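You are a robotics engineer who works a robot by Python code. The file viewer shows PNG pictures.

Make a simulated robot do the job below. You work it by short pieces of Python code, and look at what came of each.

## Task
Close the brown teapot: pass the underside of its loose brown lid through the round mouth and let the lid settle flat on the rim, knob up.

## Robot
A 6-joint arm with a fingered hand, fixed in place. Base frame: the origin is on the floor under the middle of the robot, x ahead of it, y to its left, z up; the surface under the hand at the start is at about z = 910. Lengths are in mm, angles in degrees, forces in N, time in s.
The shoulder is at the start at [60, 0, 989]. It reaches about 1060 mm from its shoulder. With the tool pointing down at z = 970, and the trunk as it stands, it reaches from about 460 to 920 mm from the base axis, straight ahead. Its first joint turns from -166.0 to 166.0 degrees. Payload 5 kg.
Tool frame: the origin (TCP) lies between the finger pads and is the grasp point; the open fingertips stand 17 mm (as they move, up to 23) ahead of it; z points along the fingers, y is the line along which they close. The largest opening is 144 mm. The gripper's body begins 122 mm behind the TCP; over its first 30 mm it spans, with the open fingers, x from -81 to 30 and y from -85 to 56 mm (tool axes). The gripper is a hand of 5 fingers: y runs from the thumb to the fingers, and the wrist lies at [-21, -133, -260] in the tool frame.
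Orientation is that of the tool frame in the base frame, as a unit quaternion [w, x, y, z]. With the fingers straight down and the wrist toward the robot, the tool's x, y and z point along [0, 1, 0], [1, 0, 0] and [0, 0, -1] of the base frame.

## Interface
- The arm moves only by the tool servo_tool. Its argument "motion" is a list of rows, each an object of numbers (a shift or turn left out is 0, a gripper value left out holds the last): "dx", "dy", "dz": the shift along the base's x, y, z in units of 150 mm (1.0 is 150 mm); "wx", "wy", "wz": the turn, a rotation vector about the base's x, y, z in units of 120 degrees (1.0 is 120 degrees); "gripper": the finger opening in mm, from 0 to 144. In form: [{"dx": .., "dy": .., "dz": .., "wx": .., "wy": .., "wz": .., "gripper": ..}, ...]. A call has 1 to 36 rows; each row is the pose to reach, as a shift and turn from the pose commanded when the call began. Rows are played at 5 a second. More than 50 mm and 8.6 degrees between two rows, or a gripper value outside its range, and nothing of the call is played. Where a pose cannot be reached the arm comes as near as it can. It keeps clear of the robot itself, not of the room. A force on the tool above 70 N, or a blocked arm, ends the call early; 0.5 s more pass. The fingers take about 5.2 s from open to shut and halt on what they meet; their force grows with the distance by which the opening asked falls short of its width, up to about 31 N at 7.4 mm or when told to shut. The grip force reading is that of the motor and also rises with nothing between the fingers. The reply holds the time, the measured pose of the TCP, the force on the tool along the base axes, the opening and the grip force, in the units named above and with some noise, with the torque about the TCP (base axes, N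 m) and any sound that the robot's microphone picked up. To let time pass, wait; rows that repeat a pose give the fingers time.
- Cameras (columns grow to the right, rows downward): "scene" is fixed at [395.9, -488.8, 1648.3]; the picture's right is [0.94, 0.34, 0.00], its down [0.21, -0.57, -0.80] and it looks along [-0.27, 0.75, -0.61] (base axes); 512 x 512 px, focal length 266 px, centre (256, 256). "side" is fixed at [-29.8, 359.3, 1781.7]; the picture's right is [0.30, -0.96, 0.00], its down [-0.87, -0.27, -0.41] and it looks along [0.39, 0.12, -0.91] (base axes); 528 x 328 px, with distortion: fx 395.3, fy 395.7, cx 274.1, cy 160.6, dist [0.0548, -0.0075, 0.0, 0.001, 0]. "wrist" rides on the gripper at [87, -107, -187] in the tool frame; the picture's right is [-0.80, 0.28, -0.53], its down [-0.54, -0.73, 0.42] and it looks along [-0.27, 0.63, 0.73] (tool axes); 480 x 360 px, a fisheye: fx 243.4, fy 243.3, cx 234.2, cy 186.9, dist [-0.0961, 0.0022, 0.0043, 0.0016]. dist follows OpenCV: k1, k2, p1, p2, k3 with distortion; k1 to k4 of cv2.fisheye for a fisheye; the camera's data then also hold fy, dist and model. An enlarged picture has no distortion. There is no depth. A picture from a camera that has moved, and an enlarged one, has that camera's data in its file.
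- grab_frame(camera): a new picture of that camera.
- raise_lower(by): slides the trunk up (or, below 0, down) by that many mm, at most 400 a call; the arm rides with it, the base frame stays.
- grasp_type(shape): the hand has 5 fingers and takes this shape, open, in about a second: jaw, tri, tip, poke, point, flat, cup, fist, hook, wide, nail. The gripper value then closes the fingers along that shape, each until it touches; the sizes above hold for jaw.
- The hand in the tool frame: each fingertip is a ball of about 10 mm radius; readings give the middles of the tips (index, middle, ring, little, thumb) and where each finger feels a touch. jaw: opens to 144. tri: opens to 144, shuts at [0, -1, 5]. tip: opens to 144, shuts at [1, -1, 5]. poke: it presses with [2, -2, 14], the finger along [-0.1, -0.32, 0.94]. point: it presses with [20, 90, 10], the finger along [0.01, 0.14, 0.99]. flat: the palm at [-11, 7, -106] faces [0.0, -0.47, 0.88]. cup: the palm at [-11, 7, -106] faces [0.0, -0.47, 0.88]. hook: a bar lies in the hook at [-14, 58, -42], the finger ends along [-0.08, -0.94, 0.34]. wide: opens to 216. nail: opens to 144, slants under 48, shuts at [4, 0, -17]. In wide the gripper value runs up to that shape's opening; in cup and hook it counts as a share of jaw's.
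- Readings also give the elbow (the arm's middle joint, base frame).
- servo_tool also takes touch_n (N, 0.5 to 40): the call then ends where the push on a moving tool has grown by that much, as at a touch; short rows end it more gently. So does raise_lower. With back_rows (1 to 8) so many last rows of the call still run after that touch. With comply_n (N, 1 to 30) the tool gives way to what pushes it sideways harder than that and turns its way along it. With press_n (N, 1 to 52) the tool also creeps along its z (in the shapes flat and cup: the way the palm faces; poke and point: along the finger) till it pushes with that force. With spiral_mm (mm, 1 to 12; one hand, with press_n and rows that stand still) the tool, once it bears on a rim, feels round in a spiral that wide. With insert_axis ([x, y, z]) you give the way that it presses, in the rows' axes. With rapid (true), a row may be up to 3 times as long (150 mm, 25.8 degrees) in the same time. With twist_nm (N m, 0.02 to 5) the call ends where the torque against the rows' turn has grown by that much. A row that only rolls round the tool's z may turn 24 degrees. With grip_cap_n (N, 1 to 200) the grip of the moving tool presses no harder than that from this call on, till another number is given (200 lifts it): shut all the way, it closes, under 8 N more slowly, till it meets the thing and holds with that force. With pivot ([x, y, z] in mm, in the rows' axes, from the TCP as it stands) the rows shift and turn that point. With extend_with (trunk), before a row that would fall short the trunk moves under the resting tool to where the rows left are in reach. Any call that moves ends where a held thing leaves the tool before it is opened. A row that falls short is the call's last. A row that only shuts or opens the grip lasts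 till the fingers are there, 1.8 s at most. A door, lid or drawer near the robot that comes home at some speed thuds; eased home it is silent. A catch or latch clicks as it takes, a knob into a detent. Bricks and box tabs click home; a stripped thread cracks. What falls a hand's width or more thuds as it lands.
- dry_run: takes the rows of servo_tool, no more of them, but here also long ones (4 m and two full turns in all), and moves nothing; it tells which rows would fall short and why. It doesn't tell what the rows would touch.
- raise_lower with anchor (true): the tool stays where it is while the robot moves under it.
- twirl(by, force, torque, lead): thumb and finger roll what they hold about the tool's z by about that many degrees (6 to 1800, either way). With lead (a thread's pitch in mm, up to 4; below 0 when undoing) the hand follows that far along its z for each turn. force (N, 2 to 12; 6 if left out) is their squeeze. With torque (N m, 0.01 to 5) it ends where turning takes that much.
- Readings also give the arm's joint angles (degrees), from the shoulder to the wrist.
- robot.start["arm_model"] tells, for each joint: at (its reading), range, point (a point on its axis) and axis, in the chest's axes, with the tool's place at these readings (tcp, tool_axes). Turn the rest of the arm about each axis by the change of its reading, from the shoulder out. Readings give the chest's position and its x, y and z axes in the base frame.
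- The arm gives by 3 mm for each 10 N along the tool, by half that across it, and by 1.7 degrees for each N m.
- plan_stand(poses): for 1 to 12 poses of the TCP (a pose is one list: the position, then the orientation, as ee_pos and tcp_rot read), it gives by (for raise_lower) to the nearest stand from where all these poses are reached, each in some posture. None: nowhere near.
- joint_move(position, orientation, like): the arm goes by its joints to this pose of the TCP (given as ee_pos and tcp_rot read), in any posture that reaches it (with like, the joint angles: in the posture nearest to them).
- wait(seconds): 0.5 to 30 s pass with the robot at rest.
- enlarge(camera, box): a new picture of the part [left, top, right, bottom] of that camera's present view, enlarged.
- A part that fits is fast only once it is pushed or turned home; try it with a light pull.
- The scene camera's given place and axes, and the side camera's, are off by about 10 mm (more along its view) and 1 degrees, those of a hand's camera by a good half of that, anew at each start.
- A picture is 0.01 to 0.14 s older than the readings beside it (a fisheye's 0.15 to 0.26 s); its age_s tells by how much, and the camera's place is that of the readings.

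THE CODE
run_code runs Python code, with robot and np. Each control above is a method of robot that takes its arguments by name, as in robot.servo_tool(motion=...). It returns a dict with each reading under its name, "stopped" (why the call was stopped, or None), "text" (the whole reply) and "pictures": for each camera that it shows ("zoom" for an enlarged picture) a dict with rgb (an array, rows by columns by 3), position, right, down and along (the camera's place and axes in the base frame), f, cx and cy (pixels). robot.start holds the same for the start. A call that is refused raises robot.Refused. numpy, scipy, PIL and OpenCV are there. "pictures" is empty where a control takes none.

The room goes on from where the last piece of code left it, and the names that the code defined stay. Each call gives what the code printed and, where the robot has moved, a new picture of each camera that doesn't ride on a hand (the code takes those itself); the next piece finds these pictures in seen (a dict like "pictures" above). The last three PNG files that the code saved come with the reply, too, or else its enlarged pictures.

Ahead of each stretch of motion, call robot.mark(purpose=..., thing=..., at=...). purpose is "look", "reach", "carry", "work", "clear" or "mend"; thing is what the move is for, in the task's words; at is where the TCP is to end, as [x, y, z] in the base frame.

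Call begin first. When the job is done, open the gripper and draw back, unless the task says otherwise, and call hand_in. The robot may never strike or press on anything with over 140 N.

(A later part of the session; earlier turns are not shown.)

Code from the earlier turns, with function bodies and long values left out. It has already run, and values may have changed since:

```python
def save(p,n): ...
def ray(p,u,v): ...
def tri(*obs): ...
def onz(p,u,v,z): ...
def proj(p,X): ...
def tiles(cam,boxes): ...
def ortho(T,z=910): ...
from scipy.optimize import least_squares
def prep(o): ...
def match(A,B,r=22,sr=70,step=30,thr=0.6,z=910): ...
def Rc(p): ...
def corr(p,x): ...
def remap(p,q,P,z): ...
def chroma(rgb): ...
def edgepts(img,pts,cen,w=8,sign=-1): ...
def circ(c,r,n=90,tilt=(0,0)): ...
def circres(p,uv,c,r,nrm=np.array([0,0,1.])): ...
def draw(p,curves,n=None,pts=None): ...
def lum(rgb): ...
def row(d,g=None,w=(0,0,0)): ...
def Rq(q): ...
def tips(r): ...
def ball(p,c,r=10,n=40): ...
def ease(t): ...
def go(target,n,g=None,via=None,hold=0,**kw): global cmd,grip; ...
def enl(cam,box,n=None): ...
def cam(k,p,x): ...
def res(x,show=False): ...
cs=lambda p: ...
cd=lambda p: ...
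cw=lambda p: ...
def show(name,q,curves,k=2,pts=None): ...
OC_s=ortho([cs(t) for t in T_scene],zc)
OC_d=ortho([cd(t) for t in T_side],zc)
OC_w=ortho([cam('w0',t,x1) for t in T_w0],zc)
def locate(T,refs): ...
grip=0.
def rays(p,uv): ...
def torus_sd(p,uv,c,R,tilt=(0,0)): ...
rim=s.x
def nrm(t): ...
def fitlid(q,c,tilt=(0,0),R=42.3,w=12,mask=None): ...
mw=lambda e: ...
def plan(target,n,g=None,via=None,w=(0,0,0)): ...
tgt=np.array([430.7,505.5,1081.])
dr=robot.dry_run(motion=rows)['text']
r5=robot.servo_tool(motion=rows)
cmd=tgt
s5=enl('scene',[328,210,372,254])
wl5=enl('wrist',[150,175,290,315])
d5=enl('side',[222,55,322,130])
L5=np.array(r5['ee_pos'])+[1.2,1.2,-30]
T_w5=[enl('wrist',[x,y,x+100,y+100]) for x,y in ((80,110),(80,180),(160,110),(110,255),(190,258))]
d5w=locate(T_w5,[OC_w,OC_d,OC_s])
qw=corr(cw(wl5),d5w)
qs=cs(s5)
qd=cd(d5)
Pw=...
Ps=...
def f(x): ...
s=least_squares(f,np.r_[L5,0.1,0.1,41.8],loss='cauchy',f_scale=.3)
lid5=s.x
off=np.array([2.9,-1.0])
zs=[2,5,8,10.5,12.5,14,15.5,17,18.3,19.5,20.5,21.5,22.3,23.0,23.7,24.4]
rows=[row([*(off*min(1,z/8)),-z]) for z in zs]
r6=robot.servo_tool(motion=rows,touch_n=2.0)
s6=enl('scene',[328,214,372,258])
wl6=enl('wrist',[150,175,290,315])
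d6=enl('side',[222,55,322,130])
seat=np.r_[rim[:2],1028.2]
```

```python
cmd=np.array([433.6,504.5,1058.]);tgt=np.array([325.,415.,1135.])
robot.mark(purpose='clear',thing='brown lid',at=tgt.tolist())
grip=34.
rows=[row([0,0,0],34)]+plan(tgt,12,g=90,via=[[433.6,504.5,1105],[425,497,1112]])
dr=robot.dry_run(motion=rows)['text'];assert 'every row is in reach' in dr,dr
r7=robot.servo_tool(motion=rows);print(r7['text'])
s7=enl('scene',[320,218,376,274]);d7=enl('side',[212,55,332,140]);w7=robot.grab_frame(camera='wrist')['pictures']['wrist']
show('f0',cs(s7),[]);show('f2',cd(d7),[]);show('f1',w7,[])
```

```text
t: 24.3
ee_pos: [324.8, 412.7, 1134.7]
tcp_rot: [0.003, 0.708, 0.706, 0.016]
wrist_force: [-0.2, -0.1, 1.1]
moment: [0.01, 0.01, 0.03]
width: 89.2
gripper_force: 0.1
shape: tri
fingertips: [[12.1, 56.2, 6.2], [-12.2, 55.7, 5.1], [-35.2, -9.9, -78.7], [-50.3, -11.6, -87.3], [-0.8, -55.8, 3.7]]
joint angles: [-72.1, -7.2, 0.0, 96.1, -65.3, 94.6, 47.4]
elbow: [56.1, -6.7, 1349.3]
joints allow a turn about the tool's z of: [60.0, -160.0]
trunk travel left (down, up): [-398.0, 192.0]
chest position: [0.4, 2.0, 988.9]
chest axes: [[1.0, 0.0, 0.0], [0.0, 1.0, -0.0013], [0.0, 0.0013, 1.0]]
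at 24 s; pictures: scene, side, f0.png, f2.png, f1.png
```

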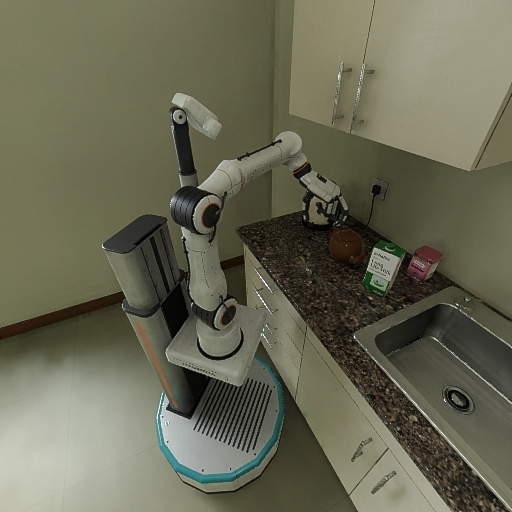

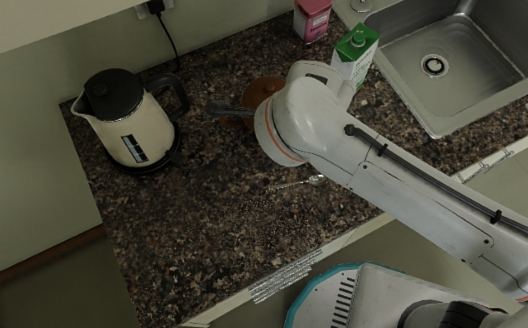

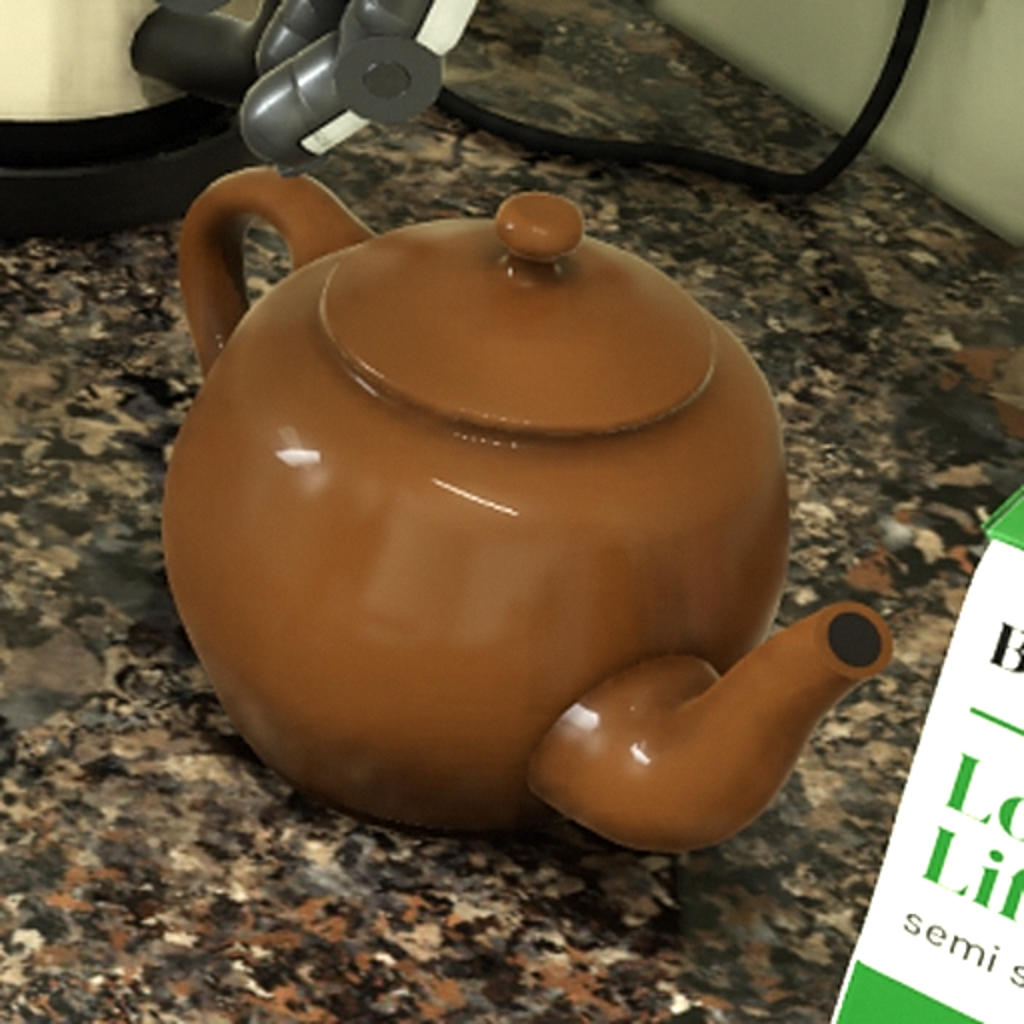

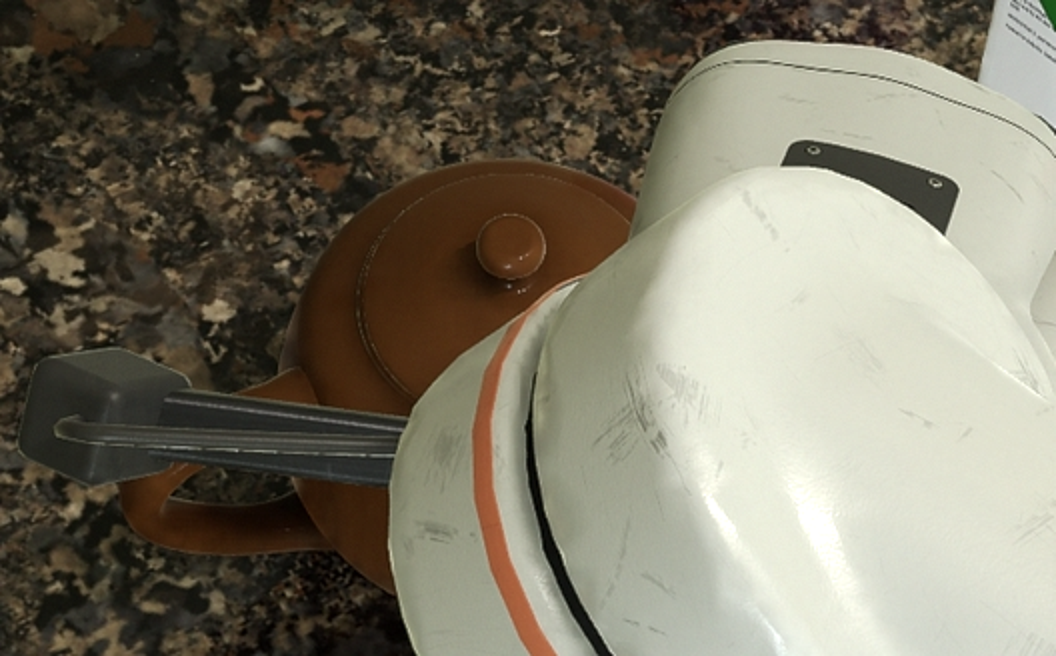

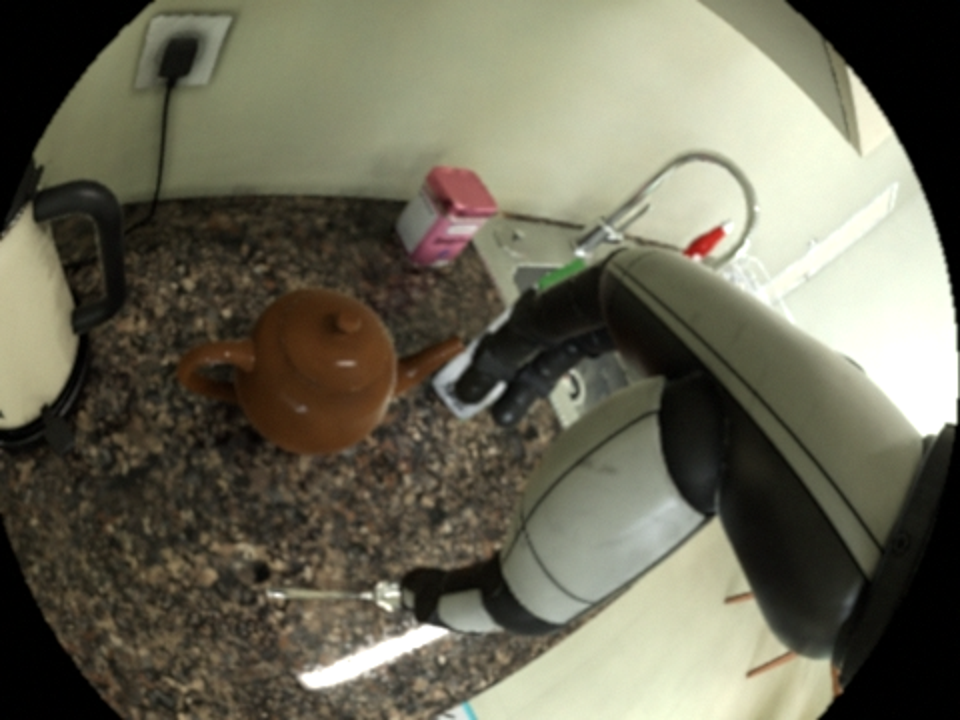

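```python
k7=tri((cs(s7),540/2,227/2),(cd(d7),511/2,246/2));print('knob',k7,'off centre',(k7[0][:2]-rim[:2]).round(1),'lid edge over rim top',round(k7[0][2]-25.8-(rim[2]+rim[4]),1))
wl7=enl('wrist',[115,130,205,220]);show('f1',cw(wl7),[])
```

```text
knob (array([ 432. ,  504. , 1053.7]), [0.1, 0.1]) off centre [ 0.1 -1.7] lid edge over rim top 0.9
at 24 s; pictures: f1.png
```

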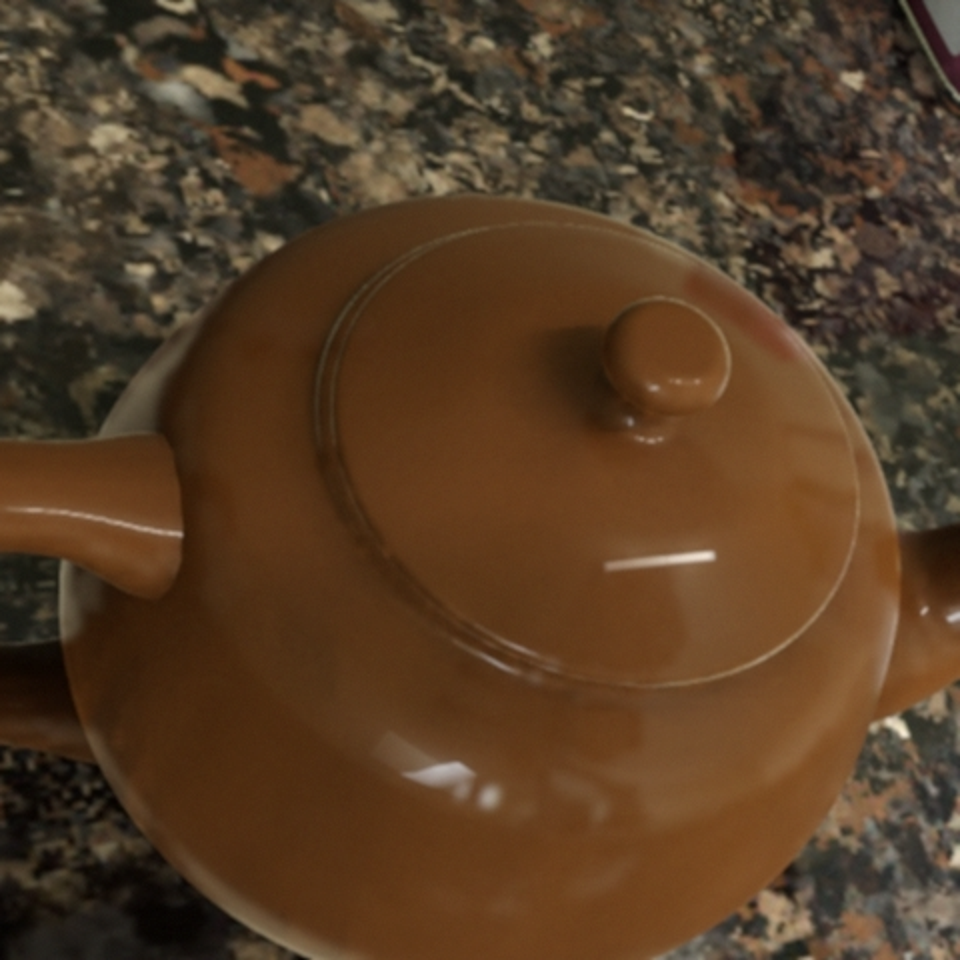

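Request:
hand_in()

```text
Handed in.
```

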